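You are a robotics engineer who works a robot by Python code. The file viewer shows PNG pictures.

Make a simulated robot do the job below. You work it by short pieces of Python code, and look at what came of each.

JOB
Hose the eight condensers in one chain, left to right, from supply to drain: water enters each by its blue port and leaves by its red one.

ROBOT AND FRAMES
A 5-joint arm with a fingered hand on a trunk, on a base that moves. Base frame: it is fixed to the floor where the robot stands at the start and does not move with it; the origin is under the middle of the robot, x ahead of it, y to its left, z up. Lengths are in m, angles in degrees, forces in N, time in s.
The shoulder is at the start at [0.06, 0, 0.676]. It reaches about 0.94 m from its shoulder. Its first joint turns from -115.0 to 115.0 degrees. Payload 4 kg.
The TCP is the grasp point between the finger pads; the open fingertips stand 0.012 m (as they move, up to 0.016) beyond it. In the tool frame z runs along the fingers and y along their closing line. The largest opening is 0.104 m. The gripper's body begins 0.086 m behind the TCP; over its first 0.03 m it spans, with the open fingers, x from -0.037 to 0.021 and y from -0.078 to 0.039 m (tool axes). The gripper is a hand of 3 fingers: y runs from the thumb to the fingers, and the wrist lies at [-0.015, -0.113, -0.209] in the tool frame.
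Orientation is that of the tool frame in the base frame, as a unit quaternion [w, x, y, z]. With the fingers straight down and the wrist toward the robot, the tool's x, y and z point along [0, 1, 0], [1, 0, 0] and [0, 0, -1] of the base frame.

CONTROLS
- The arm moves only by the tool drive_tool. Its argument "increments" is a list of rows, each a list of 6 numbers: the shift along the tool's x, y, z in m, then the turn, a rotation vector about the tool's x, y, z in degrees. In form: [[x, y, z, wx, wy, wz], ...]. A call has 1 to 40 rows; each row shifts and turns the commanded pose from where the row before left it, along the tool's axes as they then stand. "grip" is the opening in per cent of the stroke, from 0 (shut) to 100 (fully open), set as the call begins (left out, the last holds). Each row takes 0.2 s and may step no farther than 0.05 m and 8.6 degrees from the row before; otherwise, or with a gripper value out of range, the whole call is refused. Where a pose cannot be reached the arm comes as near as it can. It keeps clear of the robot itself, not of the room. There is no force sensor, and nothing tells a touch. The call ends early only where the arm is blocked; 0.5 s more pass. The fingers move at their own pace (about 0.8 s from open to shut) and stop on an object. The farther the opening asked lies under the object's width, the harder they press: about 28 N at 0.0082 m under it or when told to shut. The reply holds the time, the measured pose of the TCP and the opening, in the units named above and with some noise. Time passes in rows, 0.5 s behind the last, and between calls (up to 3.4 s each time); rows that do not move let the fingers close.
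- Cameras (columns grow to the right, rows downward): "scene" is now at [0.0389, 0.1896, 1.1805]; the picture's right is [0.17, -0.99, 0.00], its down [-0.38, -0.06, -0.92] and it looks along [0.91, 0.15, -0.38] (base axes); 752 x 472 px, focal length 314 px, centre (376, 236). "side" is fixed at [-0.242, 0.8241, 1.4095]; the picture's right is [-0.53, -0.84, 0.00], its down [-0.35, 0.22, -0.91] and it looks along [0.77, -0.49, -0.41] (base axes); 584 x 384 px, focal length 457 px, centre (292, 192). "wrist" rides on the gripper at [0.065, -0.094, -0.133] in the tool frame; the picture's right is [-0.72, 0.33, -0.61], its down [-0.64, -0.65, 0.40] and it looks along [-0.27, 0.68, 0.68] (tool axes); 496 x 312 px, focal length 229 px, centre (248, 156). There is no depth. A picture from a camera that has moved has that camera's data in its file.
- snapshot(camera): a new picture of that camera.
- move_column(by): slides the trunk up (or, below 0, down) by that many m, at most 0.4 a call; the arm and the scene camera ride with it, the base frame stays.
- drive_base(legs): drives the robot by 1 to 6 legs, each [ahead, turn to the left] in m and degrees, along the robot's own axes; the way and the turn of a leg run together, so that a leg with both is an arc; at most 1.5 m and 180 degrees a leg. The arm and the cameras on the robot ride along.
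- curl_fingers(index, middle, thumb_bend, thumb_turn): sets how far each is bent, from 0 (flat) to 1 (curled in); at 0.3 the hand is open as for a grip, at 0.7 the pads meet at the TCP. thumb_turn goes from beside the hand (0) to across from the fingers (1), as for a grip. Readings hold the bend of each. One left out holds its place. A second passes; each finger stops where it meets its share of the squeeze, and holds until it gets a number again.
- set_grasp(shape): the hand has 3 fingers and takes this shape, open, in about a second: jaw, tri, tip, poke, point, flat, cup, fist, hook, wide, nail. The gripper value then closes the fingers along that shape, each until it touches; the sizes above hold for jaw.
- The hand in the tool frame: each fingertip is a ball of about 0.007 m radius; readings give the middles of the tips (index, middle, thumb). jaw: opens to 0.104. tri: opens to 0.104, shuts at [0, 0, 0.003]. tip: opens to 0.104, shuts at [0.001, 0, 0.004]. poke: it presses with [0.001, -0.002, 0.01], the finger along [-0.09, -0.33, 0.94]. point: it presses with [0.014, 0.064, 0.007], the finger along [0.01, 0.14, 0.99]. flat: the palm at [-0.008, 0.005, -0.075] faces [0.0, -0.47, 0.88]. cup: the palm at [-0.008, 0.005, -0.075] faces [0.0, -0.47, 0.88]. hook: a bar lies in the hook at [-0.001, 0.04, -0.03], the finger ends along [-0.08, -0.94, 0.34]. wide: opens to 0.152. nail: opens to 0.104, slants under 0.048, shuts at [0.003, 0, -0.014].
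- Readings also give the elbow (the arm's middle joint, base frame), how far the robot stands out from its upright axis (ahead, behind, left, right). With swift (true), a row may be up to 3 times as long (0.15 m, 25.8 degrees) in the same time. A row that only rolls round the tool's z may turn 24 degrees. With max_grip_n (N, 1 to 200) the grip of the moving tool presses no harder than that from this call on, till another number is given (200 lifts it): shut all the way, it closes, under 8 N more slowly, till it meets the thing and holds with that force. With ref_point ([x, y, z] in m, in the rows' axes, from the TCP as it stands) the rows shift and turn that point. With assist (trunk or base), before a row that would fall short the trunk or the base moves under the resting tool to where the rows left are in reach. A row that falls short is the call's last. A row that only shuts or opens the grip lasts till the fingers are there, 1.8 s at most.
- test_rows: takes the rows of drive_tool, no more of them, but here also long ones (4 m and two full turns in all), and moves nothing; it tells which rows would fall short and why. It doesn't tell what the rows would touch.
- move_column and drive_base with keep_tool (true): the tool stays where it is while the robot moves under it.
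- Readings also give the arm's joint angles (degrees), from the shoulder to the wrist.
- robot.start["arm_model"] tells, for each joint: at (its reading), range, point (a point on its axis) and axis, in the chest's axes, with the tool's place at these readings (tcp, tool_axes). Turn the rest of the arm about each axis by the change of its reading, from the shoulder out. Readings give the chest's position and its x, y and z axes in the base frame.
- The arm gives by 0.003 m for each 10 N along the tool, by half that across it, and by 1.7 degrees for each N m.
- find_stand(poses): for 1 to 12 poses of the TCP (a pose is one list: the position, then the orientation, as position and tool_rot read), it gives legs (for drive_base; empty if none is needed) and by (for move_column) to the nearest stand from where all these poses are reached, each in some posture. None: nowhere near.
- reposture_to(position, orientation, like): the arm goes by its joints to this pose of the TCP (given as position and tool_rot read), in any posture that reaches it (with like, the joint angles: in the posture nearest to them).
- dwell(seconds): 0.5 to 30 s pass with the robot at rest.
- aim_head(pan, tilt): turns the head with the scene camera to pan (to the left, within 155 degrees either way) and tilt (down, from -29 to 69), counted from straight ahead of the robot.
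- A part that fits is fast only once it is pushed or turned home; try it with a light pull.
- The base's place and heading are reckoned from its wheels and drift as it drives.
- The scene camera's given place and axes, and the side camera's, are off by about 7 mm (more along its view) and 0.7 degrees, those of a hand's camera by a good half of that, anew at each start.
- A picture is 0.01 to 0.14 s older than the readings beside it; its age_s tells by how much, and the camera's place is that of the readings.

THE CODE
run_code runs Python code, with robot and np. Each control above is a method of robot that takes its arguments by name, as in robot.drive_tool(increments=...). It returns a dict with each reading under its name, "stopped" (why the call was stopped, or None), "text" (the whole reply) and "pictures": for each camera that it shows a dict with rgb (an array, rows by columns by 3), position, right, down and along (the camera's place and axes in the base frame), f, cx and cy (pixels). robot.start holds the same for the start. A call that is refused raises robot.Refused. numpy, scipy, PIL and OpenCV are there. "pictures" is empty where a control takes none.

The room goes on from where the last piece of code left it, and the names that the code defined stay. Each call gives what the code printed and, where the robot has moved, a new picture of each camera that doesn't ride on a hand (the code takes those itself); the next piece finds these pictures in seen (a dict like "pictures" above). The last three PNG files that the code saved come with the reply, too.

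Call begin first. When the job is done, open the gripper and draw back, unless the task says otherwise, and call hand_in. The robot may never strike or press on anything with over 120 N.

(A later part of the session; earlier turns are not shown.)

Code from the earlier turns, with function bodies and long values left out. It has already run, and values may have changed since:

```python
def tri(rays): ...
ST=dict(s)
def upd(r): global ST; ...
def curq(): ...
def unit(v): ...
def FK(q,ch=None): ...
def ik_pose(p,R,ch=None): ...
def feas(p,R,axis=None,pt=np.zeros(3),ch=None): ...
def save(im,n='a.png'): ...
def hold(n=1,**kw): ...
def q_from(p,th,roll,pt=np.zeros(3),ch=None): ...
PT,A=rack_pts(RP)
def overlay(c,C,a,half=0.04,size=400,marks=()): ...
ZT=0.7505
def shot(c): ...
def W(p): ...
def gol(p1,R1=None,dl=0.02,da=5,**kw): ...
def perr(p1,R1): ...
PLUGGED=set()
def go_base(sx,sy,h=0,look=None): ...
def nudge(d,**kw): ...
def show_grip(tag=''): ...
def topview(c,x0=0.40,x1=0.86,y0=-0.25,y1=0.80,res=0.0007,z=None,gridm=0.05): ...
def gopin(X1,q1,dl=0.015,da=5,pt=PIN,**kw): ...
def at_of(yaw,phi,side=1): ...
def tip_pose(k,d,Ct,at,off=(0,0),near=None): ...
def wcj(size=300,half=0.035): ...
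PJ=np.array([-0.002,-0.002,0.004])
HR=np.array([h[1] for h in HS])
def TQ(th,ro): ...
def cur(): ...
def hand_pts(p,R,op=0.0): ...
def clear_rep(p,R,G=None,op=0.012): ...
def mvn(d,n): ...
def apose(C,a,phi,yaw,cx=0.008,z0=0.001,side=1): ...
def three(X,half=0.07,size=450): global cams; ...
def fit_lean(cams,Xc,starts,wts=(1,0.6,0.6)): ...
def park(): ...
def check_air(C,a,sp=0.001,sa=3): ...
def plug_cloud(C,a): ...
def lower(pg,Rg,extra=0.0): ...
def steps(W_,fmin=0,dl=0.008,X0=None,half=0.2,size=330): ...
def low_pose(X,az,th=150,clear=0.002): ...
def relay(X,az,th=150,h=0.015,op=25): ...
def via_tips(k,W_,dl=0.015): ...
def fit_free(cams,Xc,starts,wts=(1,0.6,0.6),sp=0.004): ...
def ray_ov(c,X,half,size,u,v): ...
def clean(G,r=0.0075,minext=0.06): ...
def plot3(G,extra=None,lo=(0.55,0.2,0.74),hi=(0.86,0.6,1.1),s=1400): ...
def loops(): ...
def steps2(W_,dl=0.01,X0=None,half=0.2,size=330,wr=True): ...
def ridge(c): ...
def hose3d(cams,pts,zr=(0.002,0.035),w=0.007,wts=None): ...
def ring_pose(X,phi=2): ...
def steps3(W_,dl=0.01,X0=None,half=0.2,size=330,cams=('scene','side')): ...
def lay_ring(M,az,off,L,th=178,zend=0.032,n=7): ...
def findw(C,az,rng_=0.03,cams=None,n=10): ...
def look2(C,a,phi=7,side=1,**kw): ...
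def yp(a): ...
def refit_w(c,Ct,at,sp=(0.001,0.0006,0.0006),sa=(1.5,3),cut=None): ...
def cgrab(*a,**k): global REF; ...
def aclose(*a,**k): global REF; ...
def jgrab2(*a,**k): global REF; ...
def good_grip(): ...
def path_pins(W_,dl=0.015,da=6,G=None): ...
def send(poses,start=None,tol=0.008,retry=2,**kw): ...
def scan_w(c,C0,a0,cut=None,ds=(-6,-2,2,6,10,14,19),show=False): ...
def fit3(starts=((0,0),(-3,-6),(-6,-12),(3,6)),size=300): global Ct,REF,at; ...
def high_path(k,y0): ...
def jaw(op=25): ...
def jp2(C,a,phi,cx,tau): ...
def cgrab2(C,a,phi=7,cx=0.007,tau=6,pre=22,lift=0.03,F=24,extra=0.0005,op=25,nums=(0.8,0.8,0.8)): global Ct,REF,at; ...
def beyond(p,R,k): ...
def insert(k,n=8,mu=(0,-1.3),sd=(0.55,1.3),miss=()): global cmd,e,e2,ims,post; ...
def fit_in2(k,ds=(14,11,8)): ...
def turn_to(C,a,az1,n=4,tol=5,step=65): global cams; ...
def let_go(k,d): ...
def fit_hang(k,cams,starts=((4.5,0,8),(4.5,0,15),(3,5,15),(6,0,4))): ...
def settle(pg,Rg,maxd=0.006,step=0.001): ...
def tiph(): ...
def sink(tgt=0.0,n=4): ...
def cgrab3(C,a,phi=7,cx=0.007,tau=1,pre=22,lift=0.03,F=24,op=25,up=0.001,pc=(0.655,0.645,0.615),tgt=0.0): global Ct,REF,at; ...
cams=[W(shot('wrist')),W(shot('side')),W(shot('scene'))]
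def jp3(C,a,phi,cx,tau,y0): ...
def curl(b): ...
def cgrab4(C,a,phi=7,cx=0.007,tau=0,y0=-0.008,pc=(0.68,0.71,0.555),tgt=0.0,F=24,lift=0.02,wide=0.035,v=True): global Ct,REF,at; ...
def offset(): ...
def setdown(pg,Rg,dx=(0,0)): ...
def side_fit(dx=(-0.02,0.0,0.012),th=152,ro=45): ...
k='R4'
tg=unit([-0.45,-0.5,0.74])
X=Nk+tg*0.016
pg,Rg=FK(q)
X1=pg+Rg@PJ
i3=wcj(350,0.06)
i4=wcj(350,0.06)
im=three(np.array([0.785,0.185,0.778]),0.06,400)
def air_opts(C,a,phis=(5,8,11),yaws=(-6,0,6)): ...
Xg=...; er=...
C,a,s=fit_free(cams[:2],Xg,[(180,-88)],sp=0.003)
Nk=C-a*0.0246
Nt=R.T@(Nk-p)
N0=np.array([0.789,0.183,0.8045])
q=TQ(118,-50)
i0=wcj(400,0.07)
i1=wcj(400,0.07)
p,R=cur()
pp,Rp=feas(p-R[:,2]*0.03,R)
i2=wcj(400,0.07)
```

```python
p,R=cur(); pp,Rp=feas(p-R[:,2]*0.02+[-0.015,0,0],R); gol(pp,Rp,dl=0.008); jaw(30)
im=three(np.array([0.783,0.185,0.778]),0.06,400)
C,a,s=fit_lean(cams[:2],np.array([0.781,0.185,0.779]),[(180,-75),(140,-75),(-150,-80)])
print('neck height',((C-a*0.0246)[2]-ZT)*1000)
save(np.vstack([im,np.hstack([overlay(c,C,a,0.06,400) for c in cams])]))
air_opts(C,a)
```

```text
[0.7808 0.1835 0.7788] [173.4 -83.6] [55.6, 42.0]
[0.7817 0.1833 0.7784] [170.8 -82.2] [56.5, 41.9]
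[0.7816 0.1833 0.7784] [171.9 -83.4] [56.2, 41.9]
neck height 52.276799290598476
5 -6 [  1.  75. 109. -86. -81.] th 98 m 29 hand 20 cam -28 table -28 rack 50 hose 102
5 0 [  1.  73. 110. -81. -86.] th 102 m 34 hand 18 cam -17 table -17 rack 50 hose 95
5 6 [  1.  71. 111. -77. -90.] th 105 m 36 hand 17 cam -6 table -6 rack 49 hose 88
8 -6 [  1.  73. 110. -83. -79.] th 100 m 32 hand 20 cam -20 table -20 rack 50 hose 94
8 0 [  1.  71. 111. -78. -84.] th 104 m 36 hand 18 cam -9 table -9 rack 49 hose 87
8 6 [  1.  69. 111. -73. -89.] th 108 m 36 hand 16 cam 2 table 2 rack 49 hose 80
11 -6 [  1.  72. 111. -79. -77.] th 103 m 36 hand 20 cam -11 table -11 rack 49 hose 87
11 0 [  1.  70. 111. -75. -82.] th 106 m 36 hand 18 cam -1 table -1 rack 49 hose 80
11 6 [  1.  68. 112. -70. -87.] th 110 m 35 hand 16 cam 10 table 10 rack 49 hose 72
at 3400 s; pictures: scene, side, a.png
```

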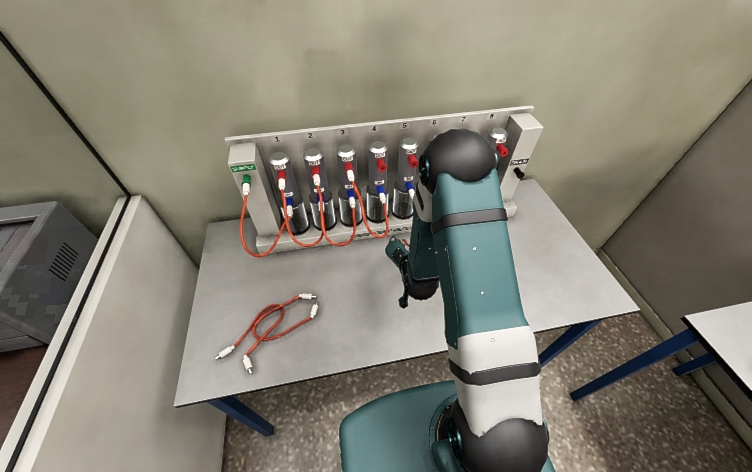

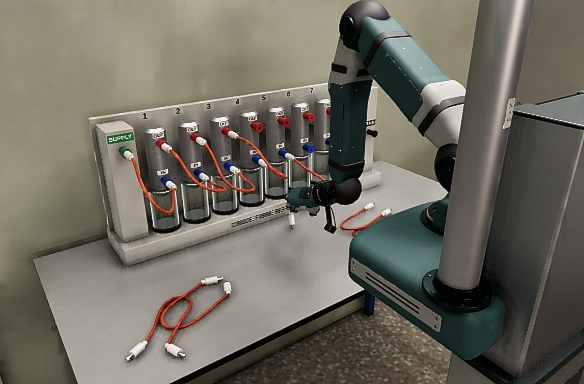

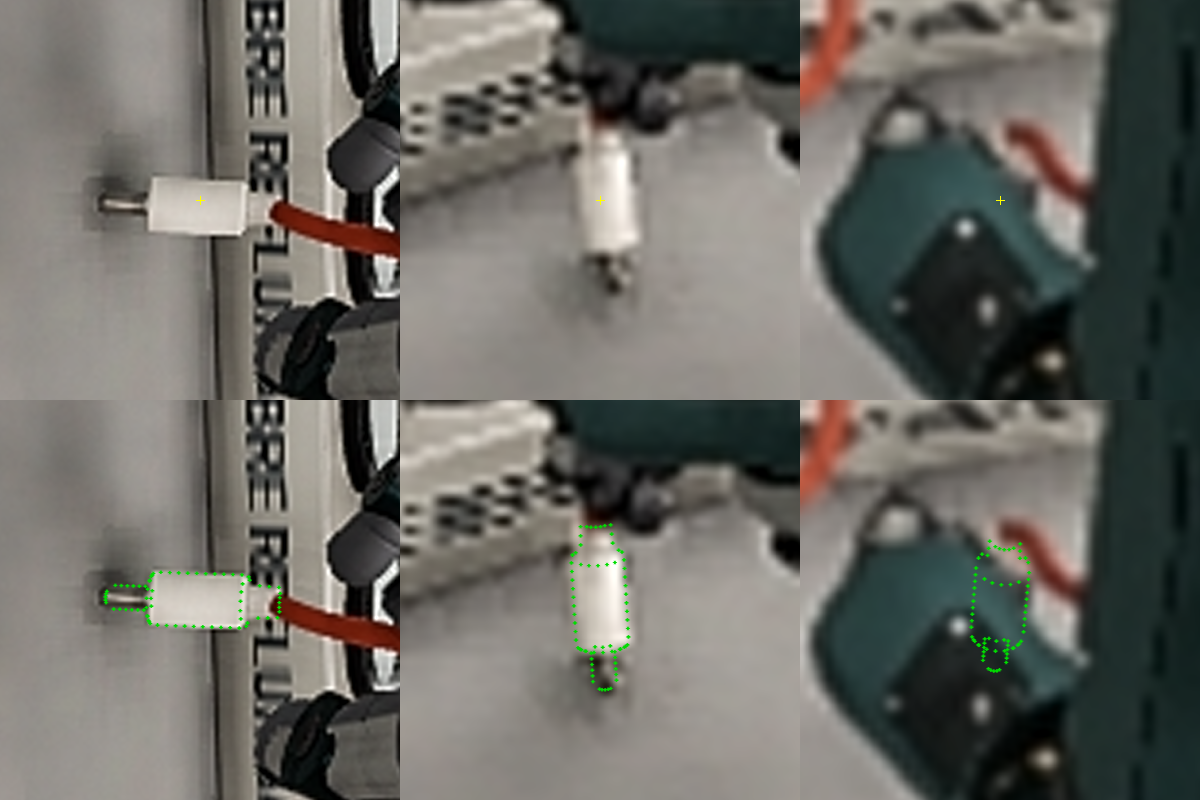

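```python
pg,Rg,qg,m=apose(C,a,8,12,0.006,0.0033); print(qg.round(0),clear_rep(pg,Rg))
assert (hand_pts(pg,Rg,0.01)[:,2]-HR).min()-ZT>0.009
ims=[]; hold(1,grip=28,max_grip_n=24)
for i,b in enumerate((0.032,0.014,0.0)):
    pp,Rp=feas(pg-Rg[:,2]*b+[0,0,0.002*(b>0)],Rg)
    if i==0: gopin(pp+Rp@PJ,ik_pose(pp,Rp)[0],pt=PJ,dl=0.01,da=6)
    else: gol(pp,Rp,dl=0.007)
    hold(1); C_,a_,im=check_air(C,a); ims.append(im)
p,R=cur(); Cc=R.T@(C_-p); ac=R.T@a_; print('in tool',(Cc*1000).round(1),yp(ac),curq().round(0),'perr',perr(pg,Rg)[0].round(1))
save(np.hstack(ims[1:]))
```

```text
[  1.  68. 112. -69. -93.] table 14 rack 50
check d [0.1 0.8 0.1] [155.8 -78.6] score 26 -> 53 of 53
check d [0.1 0.3 1.5] [148.4 -80. ] score 21 -> 46 of 51
check d [ 0.9 -0.7  0.8] [144.4 -80.4] score 19 -> 39 of 49
in tool [5.  1.1 4.5] (np.float64(15.352657043998464), np.float64(5.252038207280345)) [  1.  68. 112. -69. -93.] perr [ 0.1 -0.8  0.2]
at 3406 s; pictures: scene, side, a.png
```

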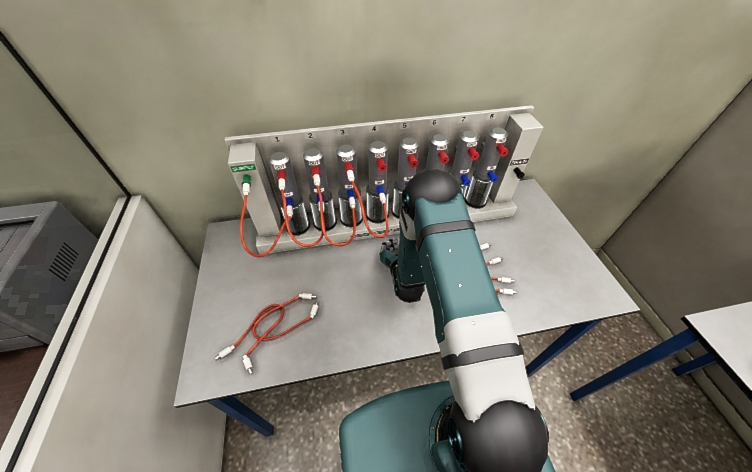

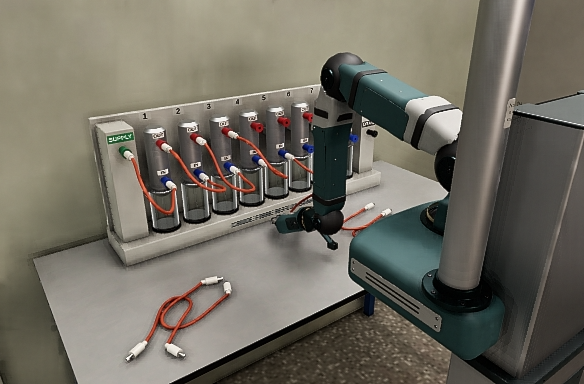

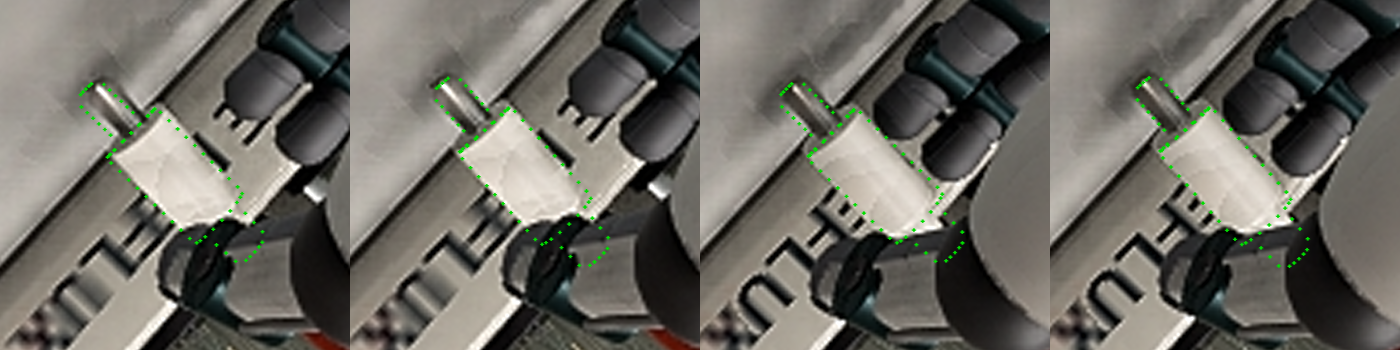

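```python
p,R=cur(); nudge(R@np.array([-0.001,0,0.001]))
curl((0.67,0.65,0.55)); show_grip('push'); i0=wcj()
curl((0.675,0.69,0.60)); show_grip('near'); i1=wcj()
ims=aclose(0.005,6,5,z0=0.003,lift=(-0.008,0.003,0.02))
ims=[i0,i1]+ims
if ST['finger_gap']>0.005:
    gopin([0.72,0.19,0.83],TQ(125,-45),pt=PJ,dl=0.01,da=6)
    im=fit3(starts=((0,0),(-6,-6),(5,5))); print('offset %.1f'%offset()); show_grip()
    save(im,'b.png')
save(np.hstack(ims))
```

```text
push gap 0.024 [[5.9, 10.9, 4.3], [-11.1, 14.6, 4.8], [-0.4, -26.6, 3.0]] [0.67, 0.65, 0.56, 1.0]
near gap 0.018 [[5.9, 10.9, 4.3], [-10.7, 9.2, 3.6], [0.9, -21.2, 3.2]] [0.67, 0.69, 0.61, 1.0]
curl gap 0.0 [[6.2, 4.1, -0.1], [-10.4, -6.5, -9.9], [1.8, -5.0, 1.1]] [0.72, 0.77, 0.69, 1.0]
shut C [ 6.2 -0.1  4.3] yaw,phi [ 1.1 14.9] tip [33.3  0.4 11.5] 22.7 gap 0.0 [0.72, 0.77, 0.69, 1.0]
at 3410 s; pictures: scene, side, a.png
```

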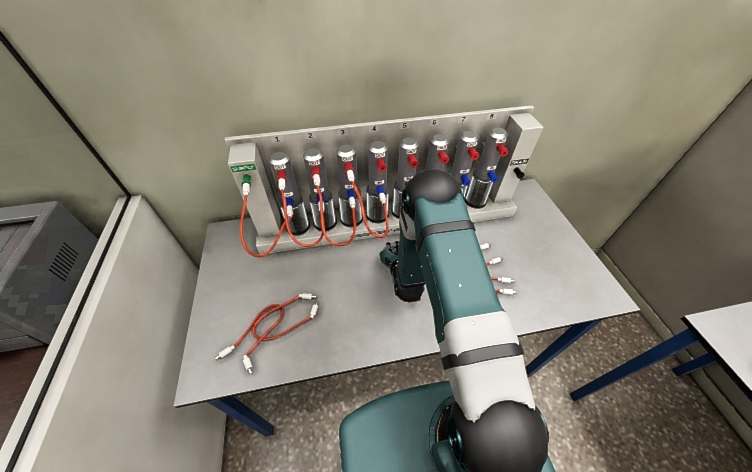

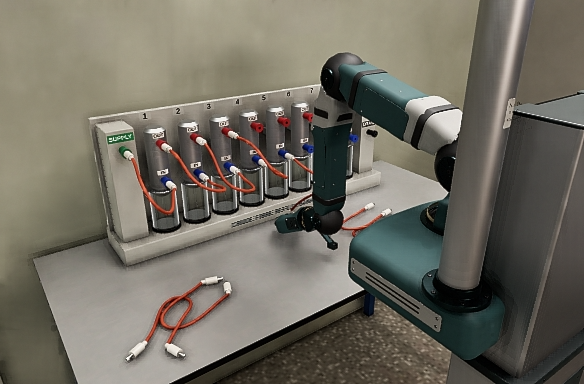

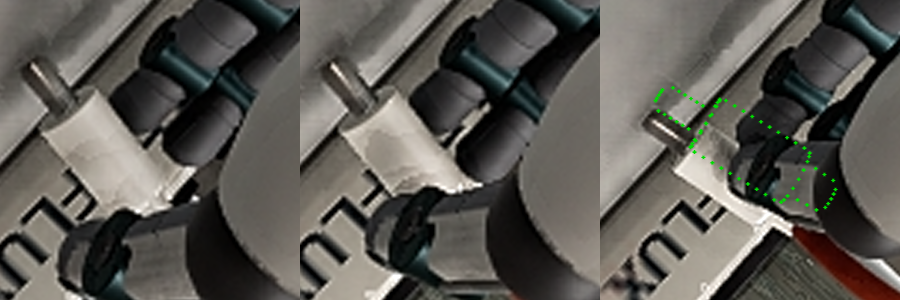

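```python
p,R=cur(); pp,Rp=feas(p-R[:,2]*0.012+[0,0,0.003],R); gol(pp,Rp,dl=0.008); jaw(32)
p,R=cur(); pp,Rp=feas(p-R[:,2]*0.02,R); gol(pp,Rp,dl=0.008); hold(1); cw0=W(shot('wrist'))
gopin([0.735,0.205,0.815],TQ(118,-50),pt=PJ,dl=0.012); hold(1)
im=three(np.array([0.783,0.185,0.778]),0.06,400)
C,a,s=fit_lean([cw0,cams[0],cams[1]],np.array([0.786,0.18,0.779]),[(180,-80),(140,-80),(-60,-80)],wts=(1,1,0.5))
save(np.vstack([im,np.hstack([overlay(c,C,a,0.06,400) for c in (cams[0],cams[1],cw0)])]))
air_opts(C,a,phis=(6,10),yaws=(6,14,22))
```

```text
[0.7921 0.1737 0.7784] [-143.7  -77. ] [54.4, 35.7, 29.8]
[0.7941 0.1733 0.7777] [-150.8  -75.6] [60.3, 40.7, 26.3]
[0.7903 0.1738 0.7794] [-68.  -81.1] [50.8, 28.1, 33.2]
6 6 [  2.  69. 109. -67. -98.] th 111 m 38 hand 11 cam 13 table 10 rack 37 hose 71
6 14 [   1.   67.  110.  -61. -105.] th 116 m 37 hand 6 cam 30 table 5 rack 38 hose 59
6 22 [   1.   65.  110.  -54. -112.] th 120 m 37 hand 2 cam 47 table 1 rack 39 hose 48
10 6 [  2.  67. 110. -62. -96.] th 114 m 37 hand 13 cam 24 table 12 rack 37 hose 59
10 14 [   1.   65.  110.  -56. -103.] th 119 m 37 hand 9 cam 40 table 8 rack 38 hose 47
10 22 [   1.   63.  110.  -49. -110.] th 124 m 37 hand 4 cam 56 table 3 rack 39 hose 36
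at 3417 s; pictures: scene, side, a.png
```

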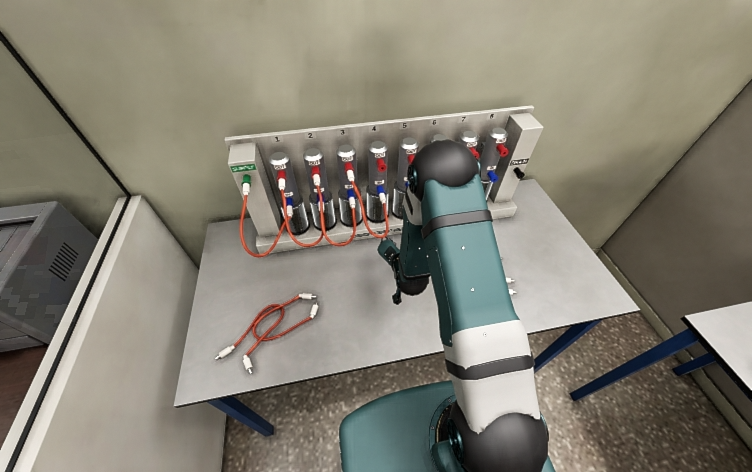

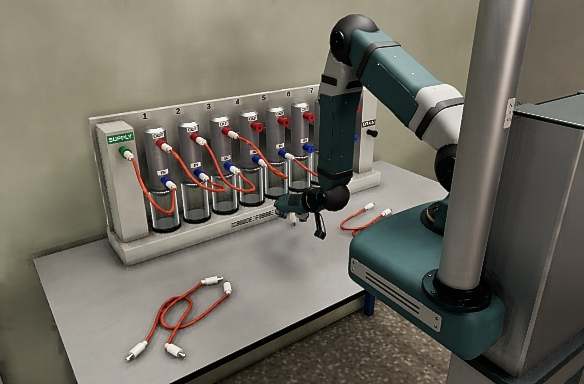

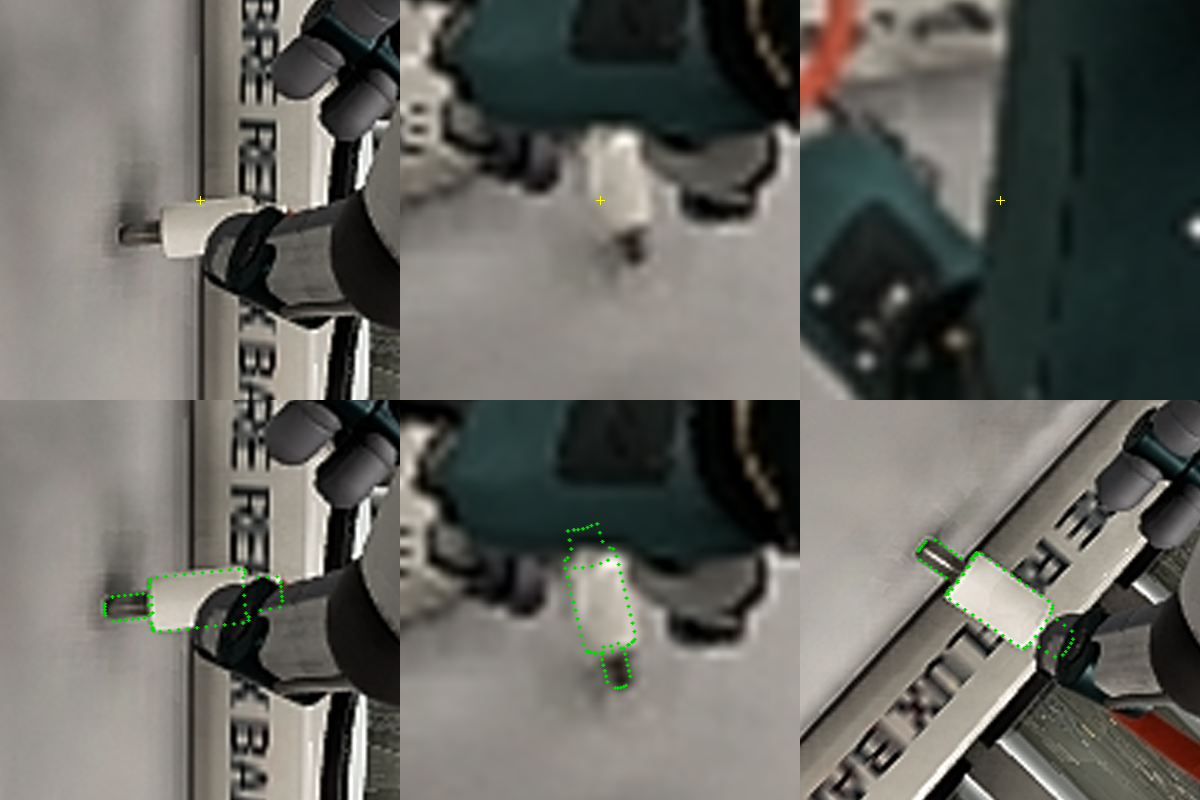

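```python
def air_in(C,a,phi,yaw,cx=0.006,z0=0.0,y0=0.0):
    global cw_
    pg,Rg,qg,m=apose(C,a,phi,yaw,cx,z0); print(qg.round(0),clear_rep(pg,Rg))
    assert (hand_pts(pg,Rg,0.01)[:,2]-HR).min()-ZT>0.007
    ims=[]; hold(1,grip=28,max_grip_n=24); cw_=[]
    for i,b in enumerate((0.034,0.014,0.0)):
        pp,Rp=feas(pg-Rg[:,2]*b+[0,0,0.002*(b>0)],Rg)
        if i==0: gopin(pp+Rp@PJ,ik_pose(pp,Rp)[0],pt=PJ,dl=0.01,da=6)
        else: gol(pp,Rp,dl=0.007)
        hold(1); C_,a_,im=check_air(C,a); ims.append(im)
    p,R=cur(); Cc=R.T@(C_-p); ac=R.T@a_; print('in tool',(Cc*1000).round(1),np.round(yp(ac),1),'prior',(R.T@(C-p)*1000).round(1))
    return Cc,ac,ims
Cc,ac,ims=air_in(C,a,7,5,0.006,0.0)
save(np.hstack(ims[1:]))
```

```text
[  2.  69. 109. -66. -97.] table 11 rack 35
check d [-1.1  0.7 -0.8] [-148.   -76.7] score 29 -> 55 of 55
check d [-0.5 -0.4  0.9] [-150.8  -75.5] score 35 -> 49 of 52
check d [-0.7  1.  -0.6] [-152.9  -74.7] score 14 -> 41 of 49
in tool [5.8 1.5 0.3] [4.6 6.4] prior [5.1 0.9 1.3]
at 3423 s; pictures: scene, side, a.png
```

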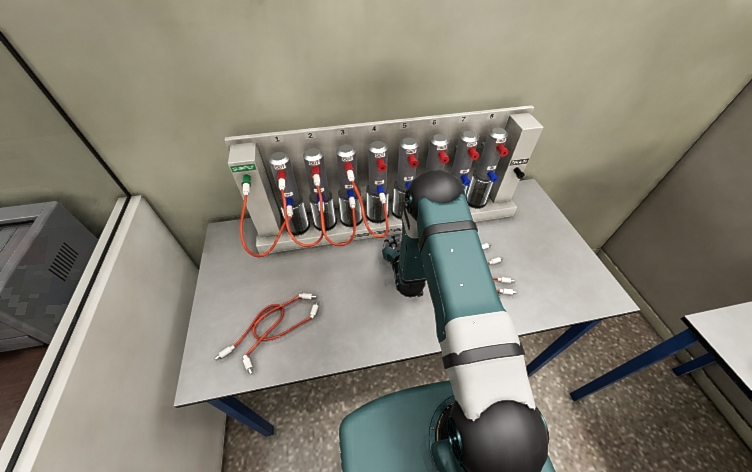

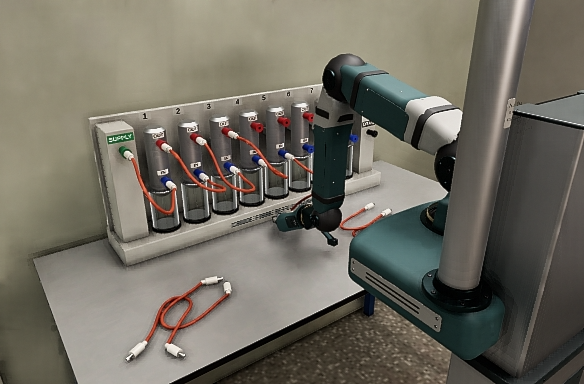

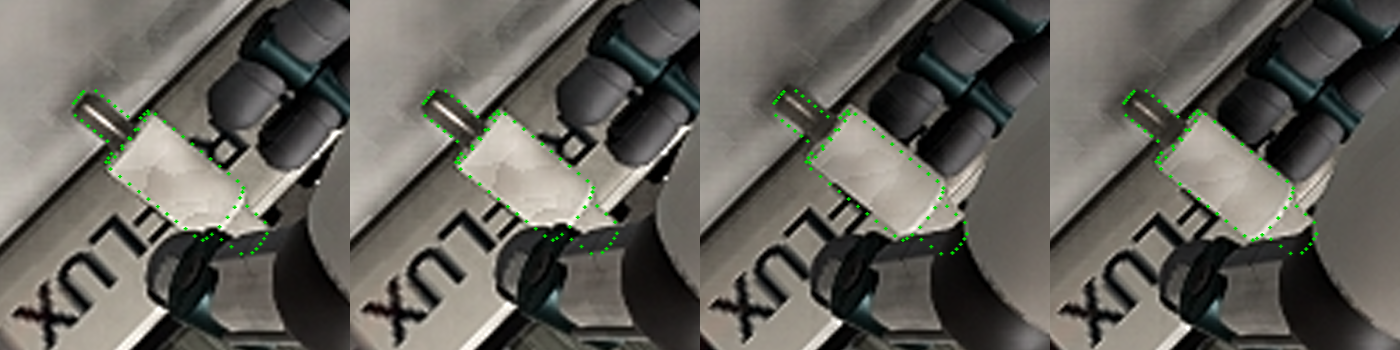

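```python
ims=aclose(0.004,6,2,z0=0.0005,lift=(-0.008,0.003,0.02))
if ST['finger_gap']>0.005:
    gopin([0.72,0.185,0.83],TQ(125,-40),pt=PJ,dl=0.01,da=6)
    gopin([0.67,0.17,0.85],TQ(140,5),pt=PJ,dl=0.01,da=6)
    ims.append(fit3(starts=((0,0),(-6,-6),(5,5)))); print('offset %.1f'%offset()); show_grip()
save(np.hstack(ims))
```

```text
curl gap 0.0 [[4.6, 4.2, -2.2], [-10.2, -5.9, -9.8], [0.9, -4.2, 1.6]] [0.73, 0.77, 0.71, 1.0]
shut C [8.3 0.8 2.5] yaw,phi [4.  9.4] tip [35.9  2.8  7.1] 13.8 gap 0.0 [0.73, 0.77, 0.71, 1.0]
at 3425 s; pictures: scene, side, a.png
```

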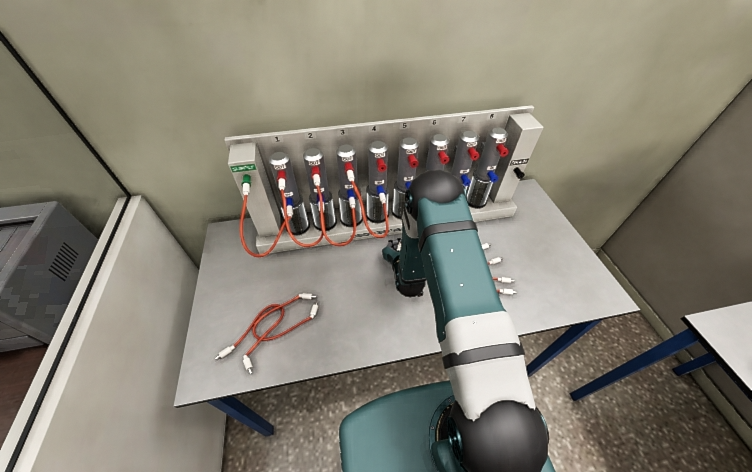

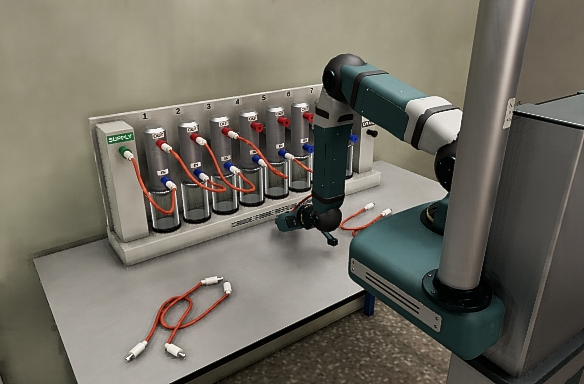

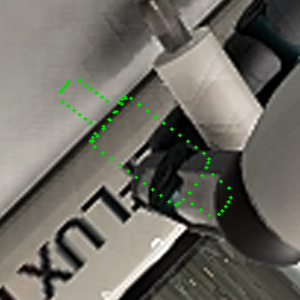

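```python
def air_out(C):
    global cw0
    jaw(45); hold(1)
    p,R=cur(); pp,Rp=feas(p-R[:,2]*0.036+[0,0,0.003],R); gol(pp,Rp,dl=0.008); hold(1); cw0=W(shot('wrist'))
    p,R=cur(); X=p+R@PJ; gopin(X+[-0.025,0.012,0.025],TQ(118,-55),pt=PJ,dl=0.012); hold(1)
    return three(C,0.06,400)
im=air_out(C)
C,a,s=fit_lean([cw0,cams[0],cams[1]],np.array([0.786,0.18,0.779]),[(180,-80),(120,-80),(-60,-80)],wts=(1,1,0.5))
save(np.vstack([im,np.hstack([overlay(c,C,a,0.06,400) for c in (cams[0],cams[1],cw0)])]))
air_opts(C,a,phis=(4,8),yaws=(6,14,22))
```

```text
[0.7843 0.1866 0.7768] [152.2 -70.6] [46.1, 49.0, 34.3]
[0.7843 0.1866 0.7768] [152.2 -70.6] [46.3, 48.8, 34.3]
[0.7843 0.1866 0.7768] [152.  -70.8] [45.9, 49.3, 34.2]
4 6 [  1.  66. 112. -64. -83.] th 114 m 35 hand 15 cam 21 table 15 rack 44 hose 57
4 14 [  1.  64. 112. -57. -89.] th 118 m 35 hand 13 cam 36 table 12 rack 45 hose 45
4 22 [  0.  62. 112. -50. -96.] th 123 m 35 hand 11 cam 51 table 10 rack 46 hose 34
8 6 [  1.  64. 112. -59. -81.] th 117 m 35 hand 15 cam 32 table 15 rack 44 hose 46
8 14 [  1.  62. 112. -52. -87.] th 122 m 35 hand 13 cam 47 table 12 rack 44 hose 33
8 22 [  0.  60. 111. -45. -94.] th 126 m 36 hand 11 cam 61 table 10 rack 45 hose 22
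at 3432 s; pictures: scene, side, a.png
```

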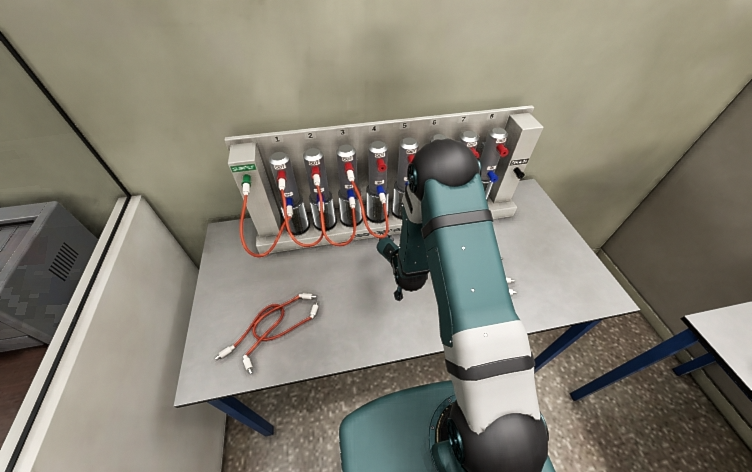

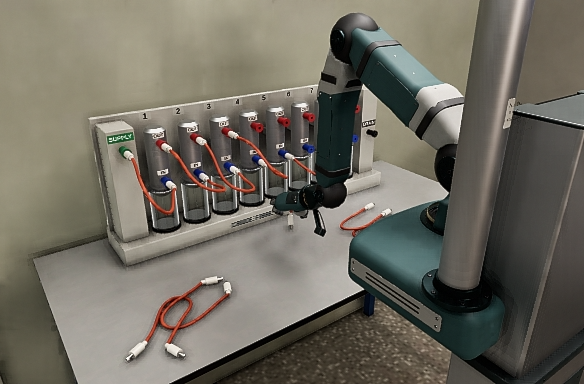

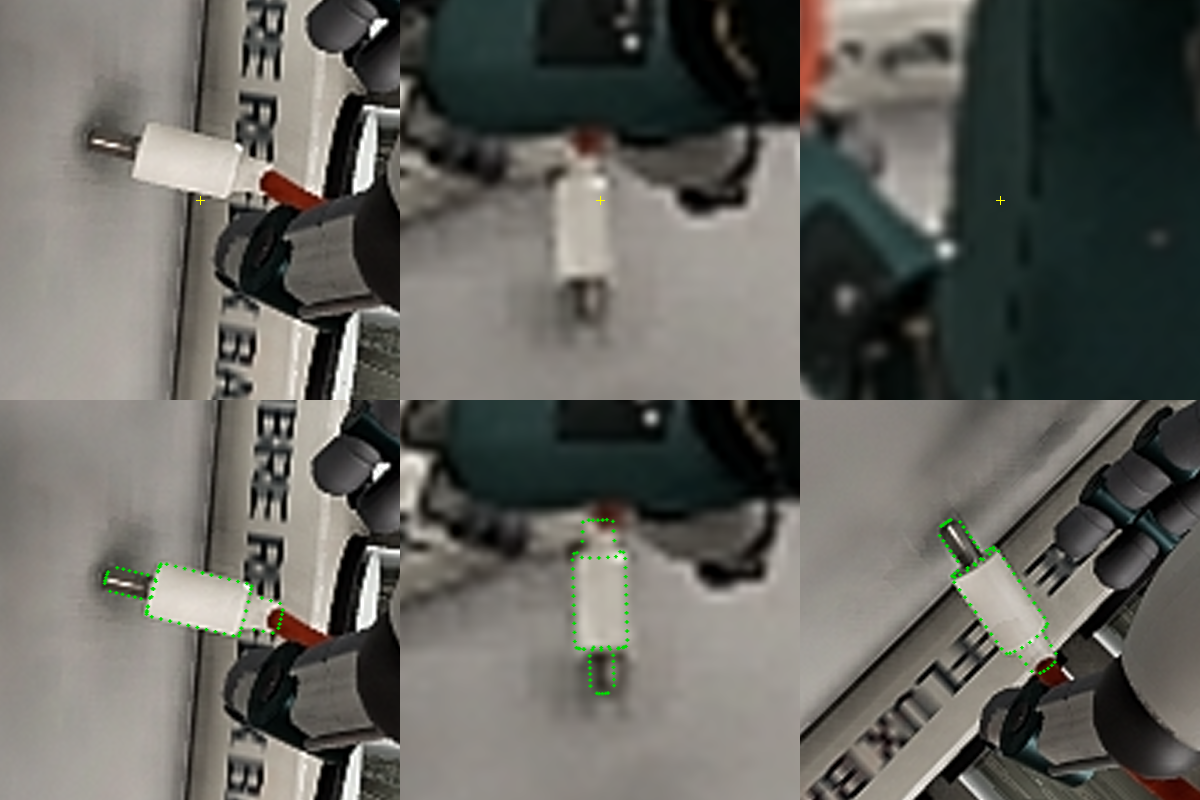

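```python
Cc,ac,ims=air_in(C,a,4,2,0.006,0.0022)
p,R=cur(); Cp=R.T@(C-p); d=(0.6*Cc+0.4*Cp)-np.array([0.006,-0.0003,0.0026]); print('shift',d*1000)
if np.abs(d).max()>0.0005: nudge(R@d); hold(1)
C_,a_,im=check_air(C,a); p,R=cur(); print('now',(R.T@(C_-p)*1000).round(1),(R.T@(C-p)*1000).round(1))
hold(1,max_grip_n=6); curl((0.625,0.65,0.63)); show_grip('near'); i1=wcj(350)
curl((0.78,0.78,0.78)); show_grip('light'); i2=wcj(350)
save(np.hstack([im,i1,i2]))
```

```text
[  1.  67. 112. -67. -80.] table 14 rack 44
check d [0.7 0.5 1.9] [142.6 -74.2] score 18 -> 51 of 54
check d [0.2 1.  1.7] [139.7 -75.1] score 19 -> 41 of 52
check d [-0.4  0.2  0.2] [155.9 -66.9] score 35 -> 42 of 50
in tool [6.4 0.3 2.3] [0.  0.4] prior [6.5 0.4 2.7]
shift [ 0.4641  0.6465 -0.1581]
check d [-0.  -0.2  1.9] [135.9 -76.4] score 35 -> 41 of 48
now [ 3.7 -1.1  2. ] [ 5.5 -0.7  2.7]
near gap 0.0201 [[6.3, 17.7, 3.8], [-11.1, 14.5, 4.8], [1.1, -16.9, 3.2]] [0.62, 0.64, 0.63, 1.0]
light gap 0.0128 [[7.1, 14.3, 4.0], [-10.4, 11.8, 3.6], [0.8, -13.6, 2.2]] [0.65, 0.66, 0.65, 1.0]
at 3442 s; pictures: scene, side, a.png
```

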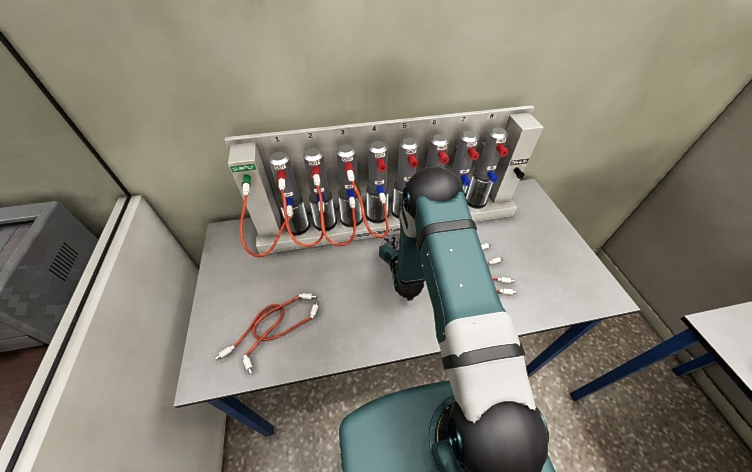

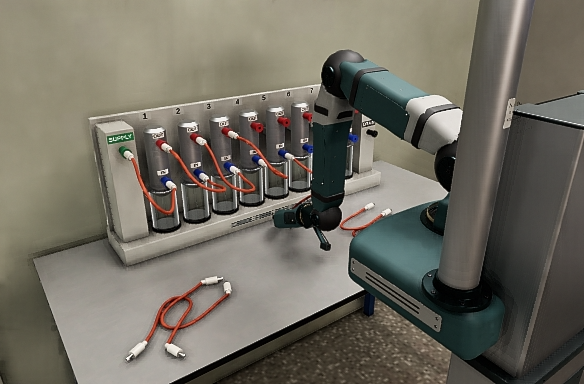

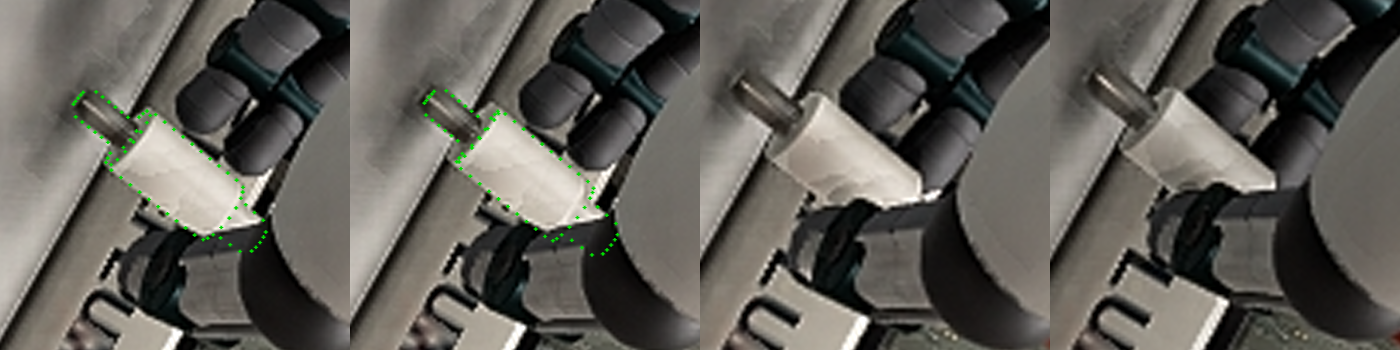

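```python
ims=[]
for F in (12,18,24):
    hold(1,max_grip_n=F); curl((0.78,0.78,0.78)); show_grip('F%d'%F); ims.append(wcj())
    if ST['finger_gap']<0.007: break
if ST['finger_gap']>0.007:
    T=np.array(ST['fingertips']); Ct=np.array([0.006,(T[0,1]+T[2,1])/2,0.0025]); at=at_of(0,3); REF=None
    gol(cur()[0]+[-0.008,0.003,0.02],dl=0.007)
    gopin([0.72,0.185,0.83],TQ(125,-40),pt=PJ,dl=0.01,da=6)
    gopin([0.67,0.17,0.85],TQ(140,5),pt=PJ,dl=0.01,da=6)
    save(fit3(starts=((0,0),(-6,-6),(5,5))),'b.png'); print('offset %.1f'%offset()); show_grip()
save(np.hstack(ims))
```

```text
F12 gap 0.011 [[6.2, 11.6, 3.4], [-11.3, 9.5, 3.2], [-0.7, -13.1, 3.1]] [0.68, 0.68, 0.66, 1.0]
F18 gap 0.0097 [[7.3, 10.5, 2.9], [-11.2, 9.1, 1.3], [1.2, -13.9, 3.6]] [0.7, 0.7, 0.68, 1.0]
F24 gap 0.0097 [[5.6, 9.3, 2.5], [-11.8, 6.9, 1.3], [1.2, -13.9, 3.6]] [0.7, 0.71, 0.69, 1.0]
in hand [ 8.4 -2.4  2.1] yaw -6.8 phi -4.7 beta -7.8 [27.2, 7.4, 16.9] gap 0.0096 [32, 36, 29]
offset -0.9
 gap 0.0096 [[5.6, 9.3, 2.5], [-11.1, 7.3, 0.6], [2.4, -14.1, 4.3]] [0.7, 0.71, 0.69, 1.0]
at 3452 s; pictures: scene, side, b.png, a.png
```

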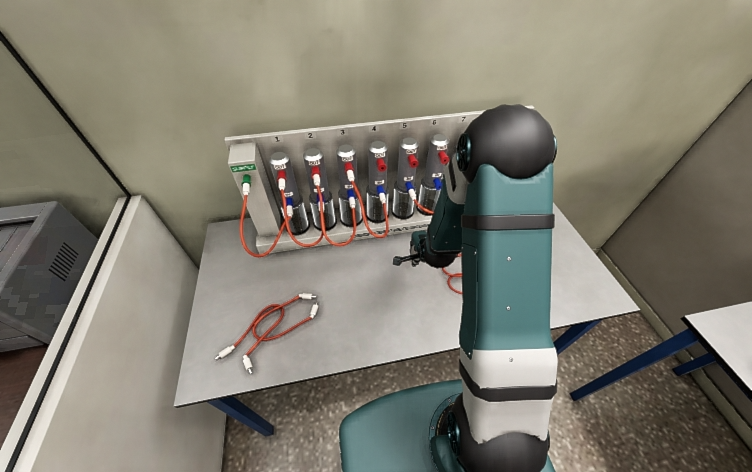

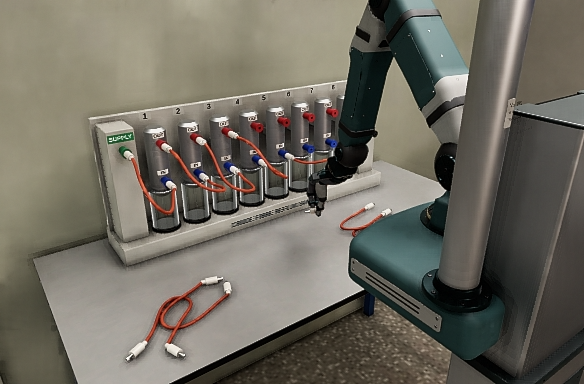

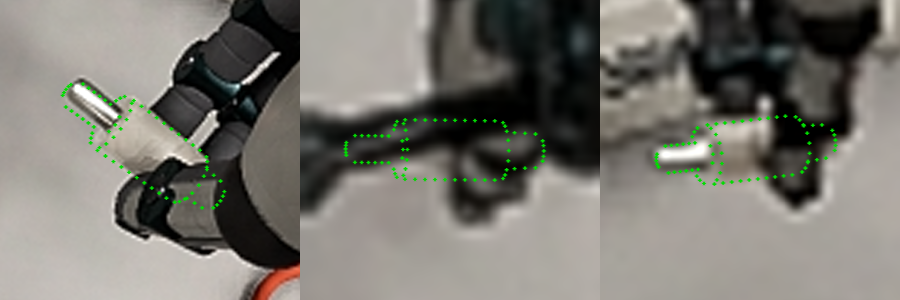

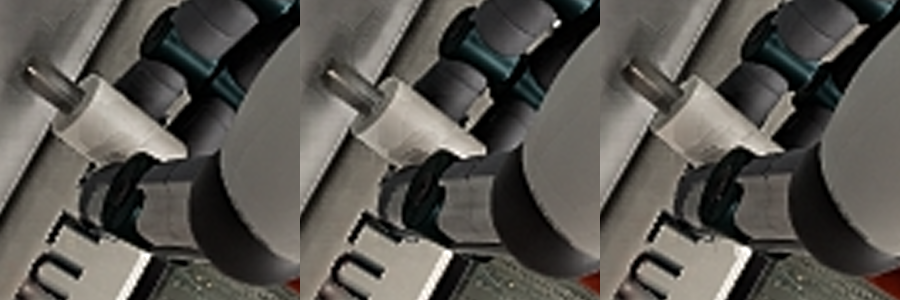

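```python
def red_path(k):
    dy=PT[k][1]-PT['R3'][1]; dx=PT[k][0]-PT['R3'][0]
    return [((x+dx,y+dy,z),th,ro) for (x,y,z),th,ro in [((0.635,0.26,0.87),150,25),((0.62,0.26,0.94),155,45),((0.63,0.27,1.02),155,60),((0.67,0.29,1.06),155,58)]]
send(path_pins(red_path(k),dl=0.012,da=5,G=loops())); show_grip('top')
Ct=np.array([0.007,-0.002,0.002]); at=at_of(0,-3)
im=fit3(starts=((0,0),(-4,-8),(2,-14),(4,4),(-4,0)),size=400); save(im); print('offset %.1f'%offset())
for d in (0.014,-0.014):
    o=tip_pose(k,d,Ct,at,near=np.array([-10,30,70,70,95]))
    print(d,None if o is None else (o[2].round(0),round(o[2][1:4].sum()),round(o[3]),((hand_pts(o[0],o[1])[66]-PT[k])@A*1000).round(0)))
```

```text
clear 61
top gap 0.0096 [[5.6, 9.3, 2.5], [-11.1, 7.3, 0.6], [2.4, -14.1, 4.3]] [0.7, 0.71, 0.69, 1.0]
in hand [ 7.2 -2.1  2.3] yaw -0.6 phi 2.3 beta 1.5 [30.1, 43.9, 43.8] gap 0.0096 [74, 71, 66, 75, 65]
offset -1.2
0.014 (array([ 3., 39., 73., 67., 88.]), 179, 28, array([ 16.,  -7., 176.]))
-0.014 (array([ 2., 44., 63., 71., 88.]), 179, 20, array([ 44.,  -7., 176.]))
at 3457 s; pictures: scene, side, a.png
```

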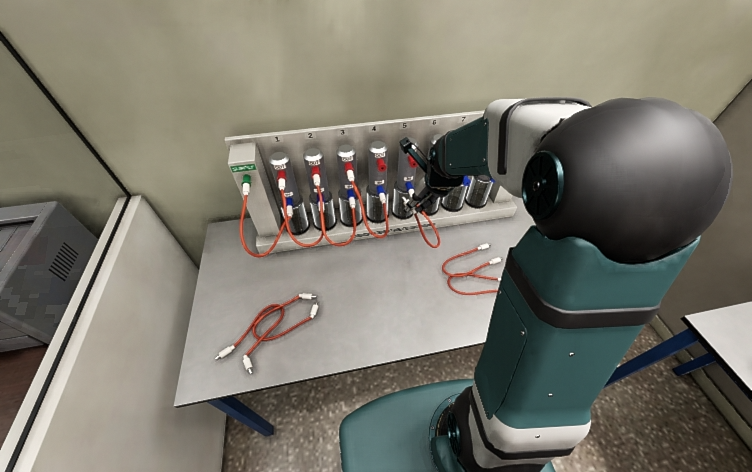

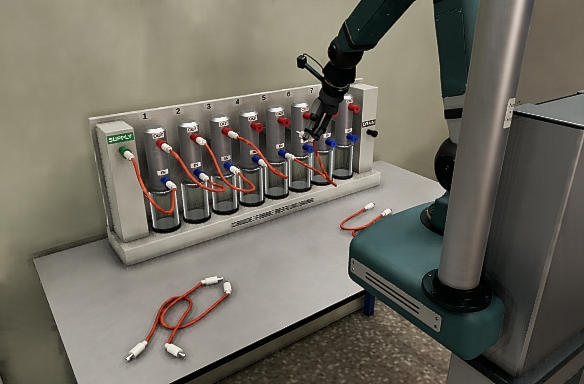

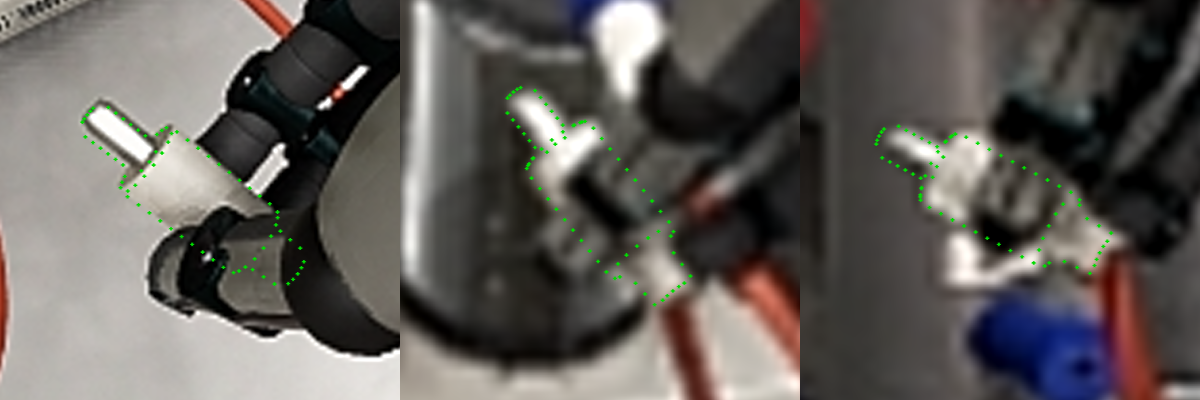

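```python
im=fit3(starts=((3,0),(3,-3),(5,2),(2,-6),(4,-2),(6,0)),size=400); save(im)
```

```text
in hand [ 7.2 -2.3  2.1] yaw -0.2 phi 2.5 beta 1.9 [30.2, 43.9, 40.6] gap 0.0096 [74, 73, 69, 72, 74, 68]
at 3458 s; pictures: a.png
```

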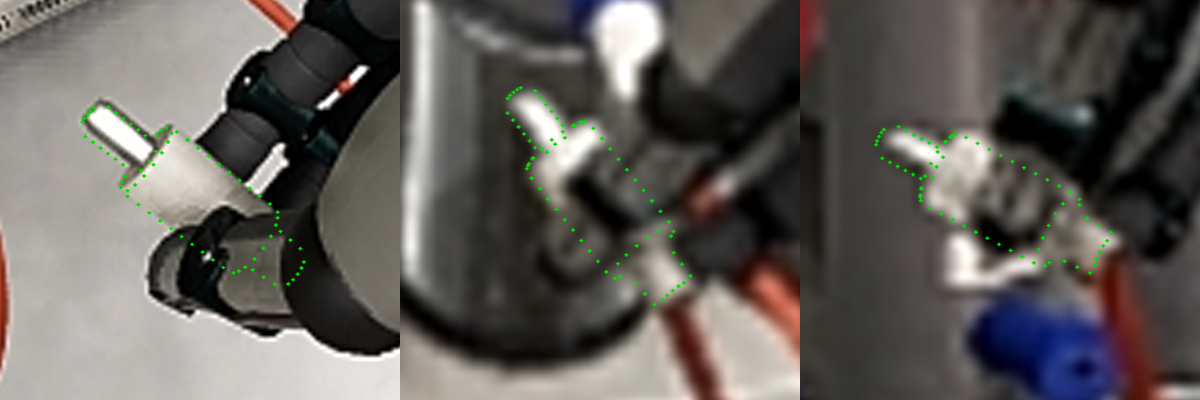

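```python
at=at_of(0.8,1.5); Ct=np.array([0.0072,-0.002,0.002]); REF=(Ct.copy(),at.copy())
via_tips(k,[(0.05,-0.005,0.004),(0.014,0,0)]); show_grip('at port')
done,im=insert(k,n=6,mu=(-0.2,-0.3),sd=(0.7,1.2))
save(im)
```

```text
at port gap 0.0096 [[5.6, 9.3, 2.5], [-11.1, 7.3, 0.6], [2.4, -14.1, 4.3]] [0.7, 0.71, 0.69, 1.0]
peck (np.float64(-0.2), np.float64(-0.4)) from [-1.8 -0.  -0.6] rigid [ 1.  -0.4 -0.5] seen [ 1.2 -0.3 -0.2] [-0.4  0.9] 42.4 0.0096
entered True
start rigid [ 1.  -0.4 -0.4] seen [ 1.2 -0.4 -0. ] [-0.5  1.3] 45.0 0.0096
cmd 4.3 rigid [ 3.  -0.3 -0.8] seen [ 2.5  0.2 -1. ] [ 0.1 -0.2] 41.2 0.0096
cmd 6.8 rigid [ 4.7 -0.7  0.7] seen [ 4.1  0.2 -0.2] [ 0.6 -1.5] 42.0 0.0097
cmd 9.3 rigid [ 7.1 -0.7  0.3] seen [ 6.6  0.1 -0.4] [ 0.3 -1.1] 35.9 0.0096
cmd 11.3 rigid [ 8.2 -0.3  0.2] seen [ 7.6 -0.2  0.5] [-0.4  0.6] 34.6 0.0097
cmd 13.3 rigid [ 9.  -0.4  0. ] seen [ 8.2 -0.2  0.1] [-0.2 -0. ] 35.8 0.0097
cmd 15.3 rigid [10.1 -0.7  0.2] seen [ 9.  -0.1  0.1] [ 0.3 -0.6] 34.5 0.0097
cmd 17.3 rigid [13.2 -0.4 -0. ] seen [12.3 -0.1 -0.2] [ 0.  -0.6] 24.0 0.0097
cmd 19.3 rigid [14.1 -0.6  0.1] seen [13.2 -0.1 -0. ] [ 0.2 -0.6] 18.9 0.0097
relaxed rigid [13.6 -0.4  0.2] seen [12.7 -0.   0. ] [ 0.1 -0.3] 25.7 0.0096
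pull rigid [13.   0.   0.4] seen [13.2  0.1  0.6] [-0.4  1. ] 23.3 0.0095
R4 tip [13.7  0.4  1.1] ang [1.9 2.6] [27.8]
seat 13.658922313714335
at 3475 s; pictures: scene, side, a.png
```

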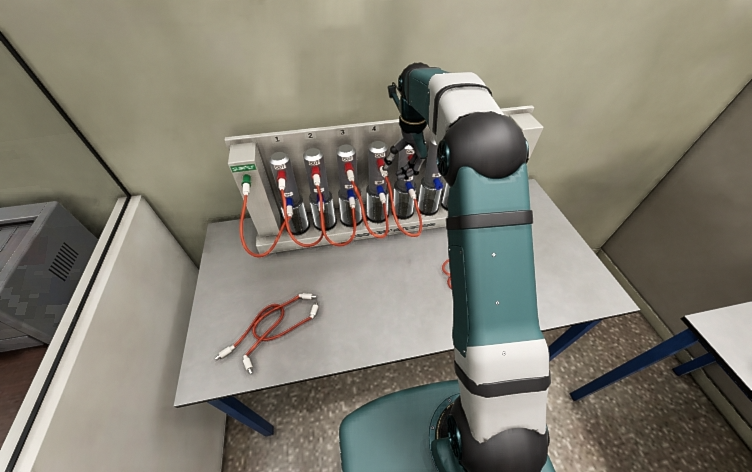

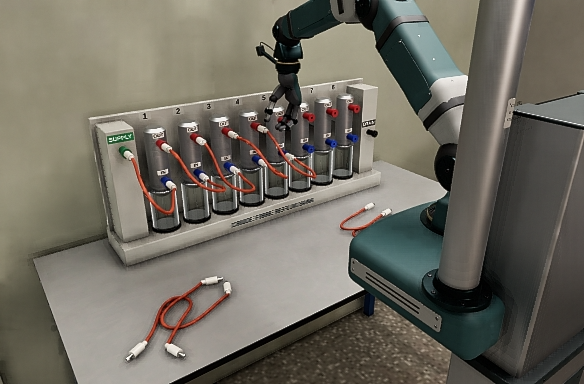

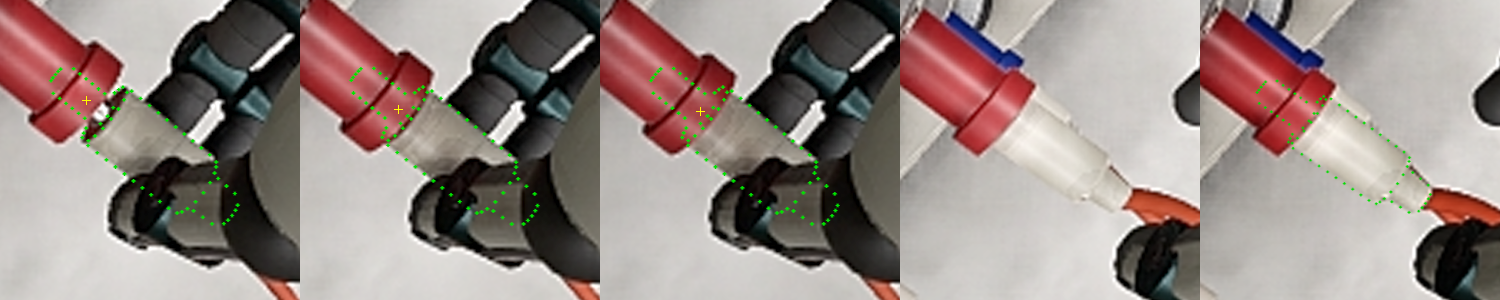

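```python
print(PLUGGED)
mvn([-20,-5,40],4)
gopin([0.68,0.17,1.13],TQ(160,50),pt=PJ,dl=0.03,da=7)
park(); go_base(0.20,0.02,0)
gopin([0.62,-0.06,0.92],TQ(150,5),pt=PJ,dl=0.03,da=7); hold(1)
cw1=W(shot('wrist'))
gopin([0.60,-0.22,0.92],TQ(150,5),pt=PJ,dl=0.03,da=7); hold(1)
sc=W(shot('scene')); sd=W(shot('side'))
save(np.hstack([topview(c,0.44,0.86,-0.35,0.2,0.0007) for c in (cw1,sc)]),'a.png')
```

```text
{'B3', 'R4', 'B2', 'B5', 'R1', 'S', 'B1', 'R3', 'B4', 'R2'}
locate n [7] shift mm/deg [-3.08  1.61  0.02] med px 0.05
locate n [7] shift mm/deg [ 0.01  0.01 -0.  ] med px 0.05
shoulder [0.2008 0.0201 1.1429] [0.1408 0.0191 0.942 ]
at 3500 s; pictures: scene, side, a.png
```

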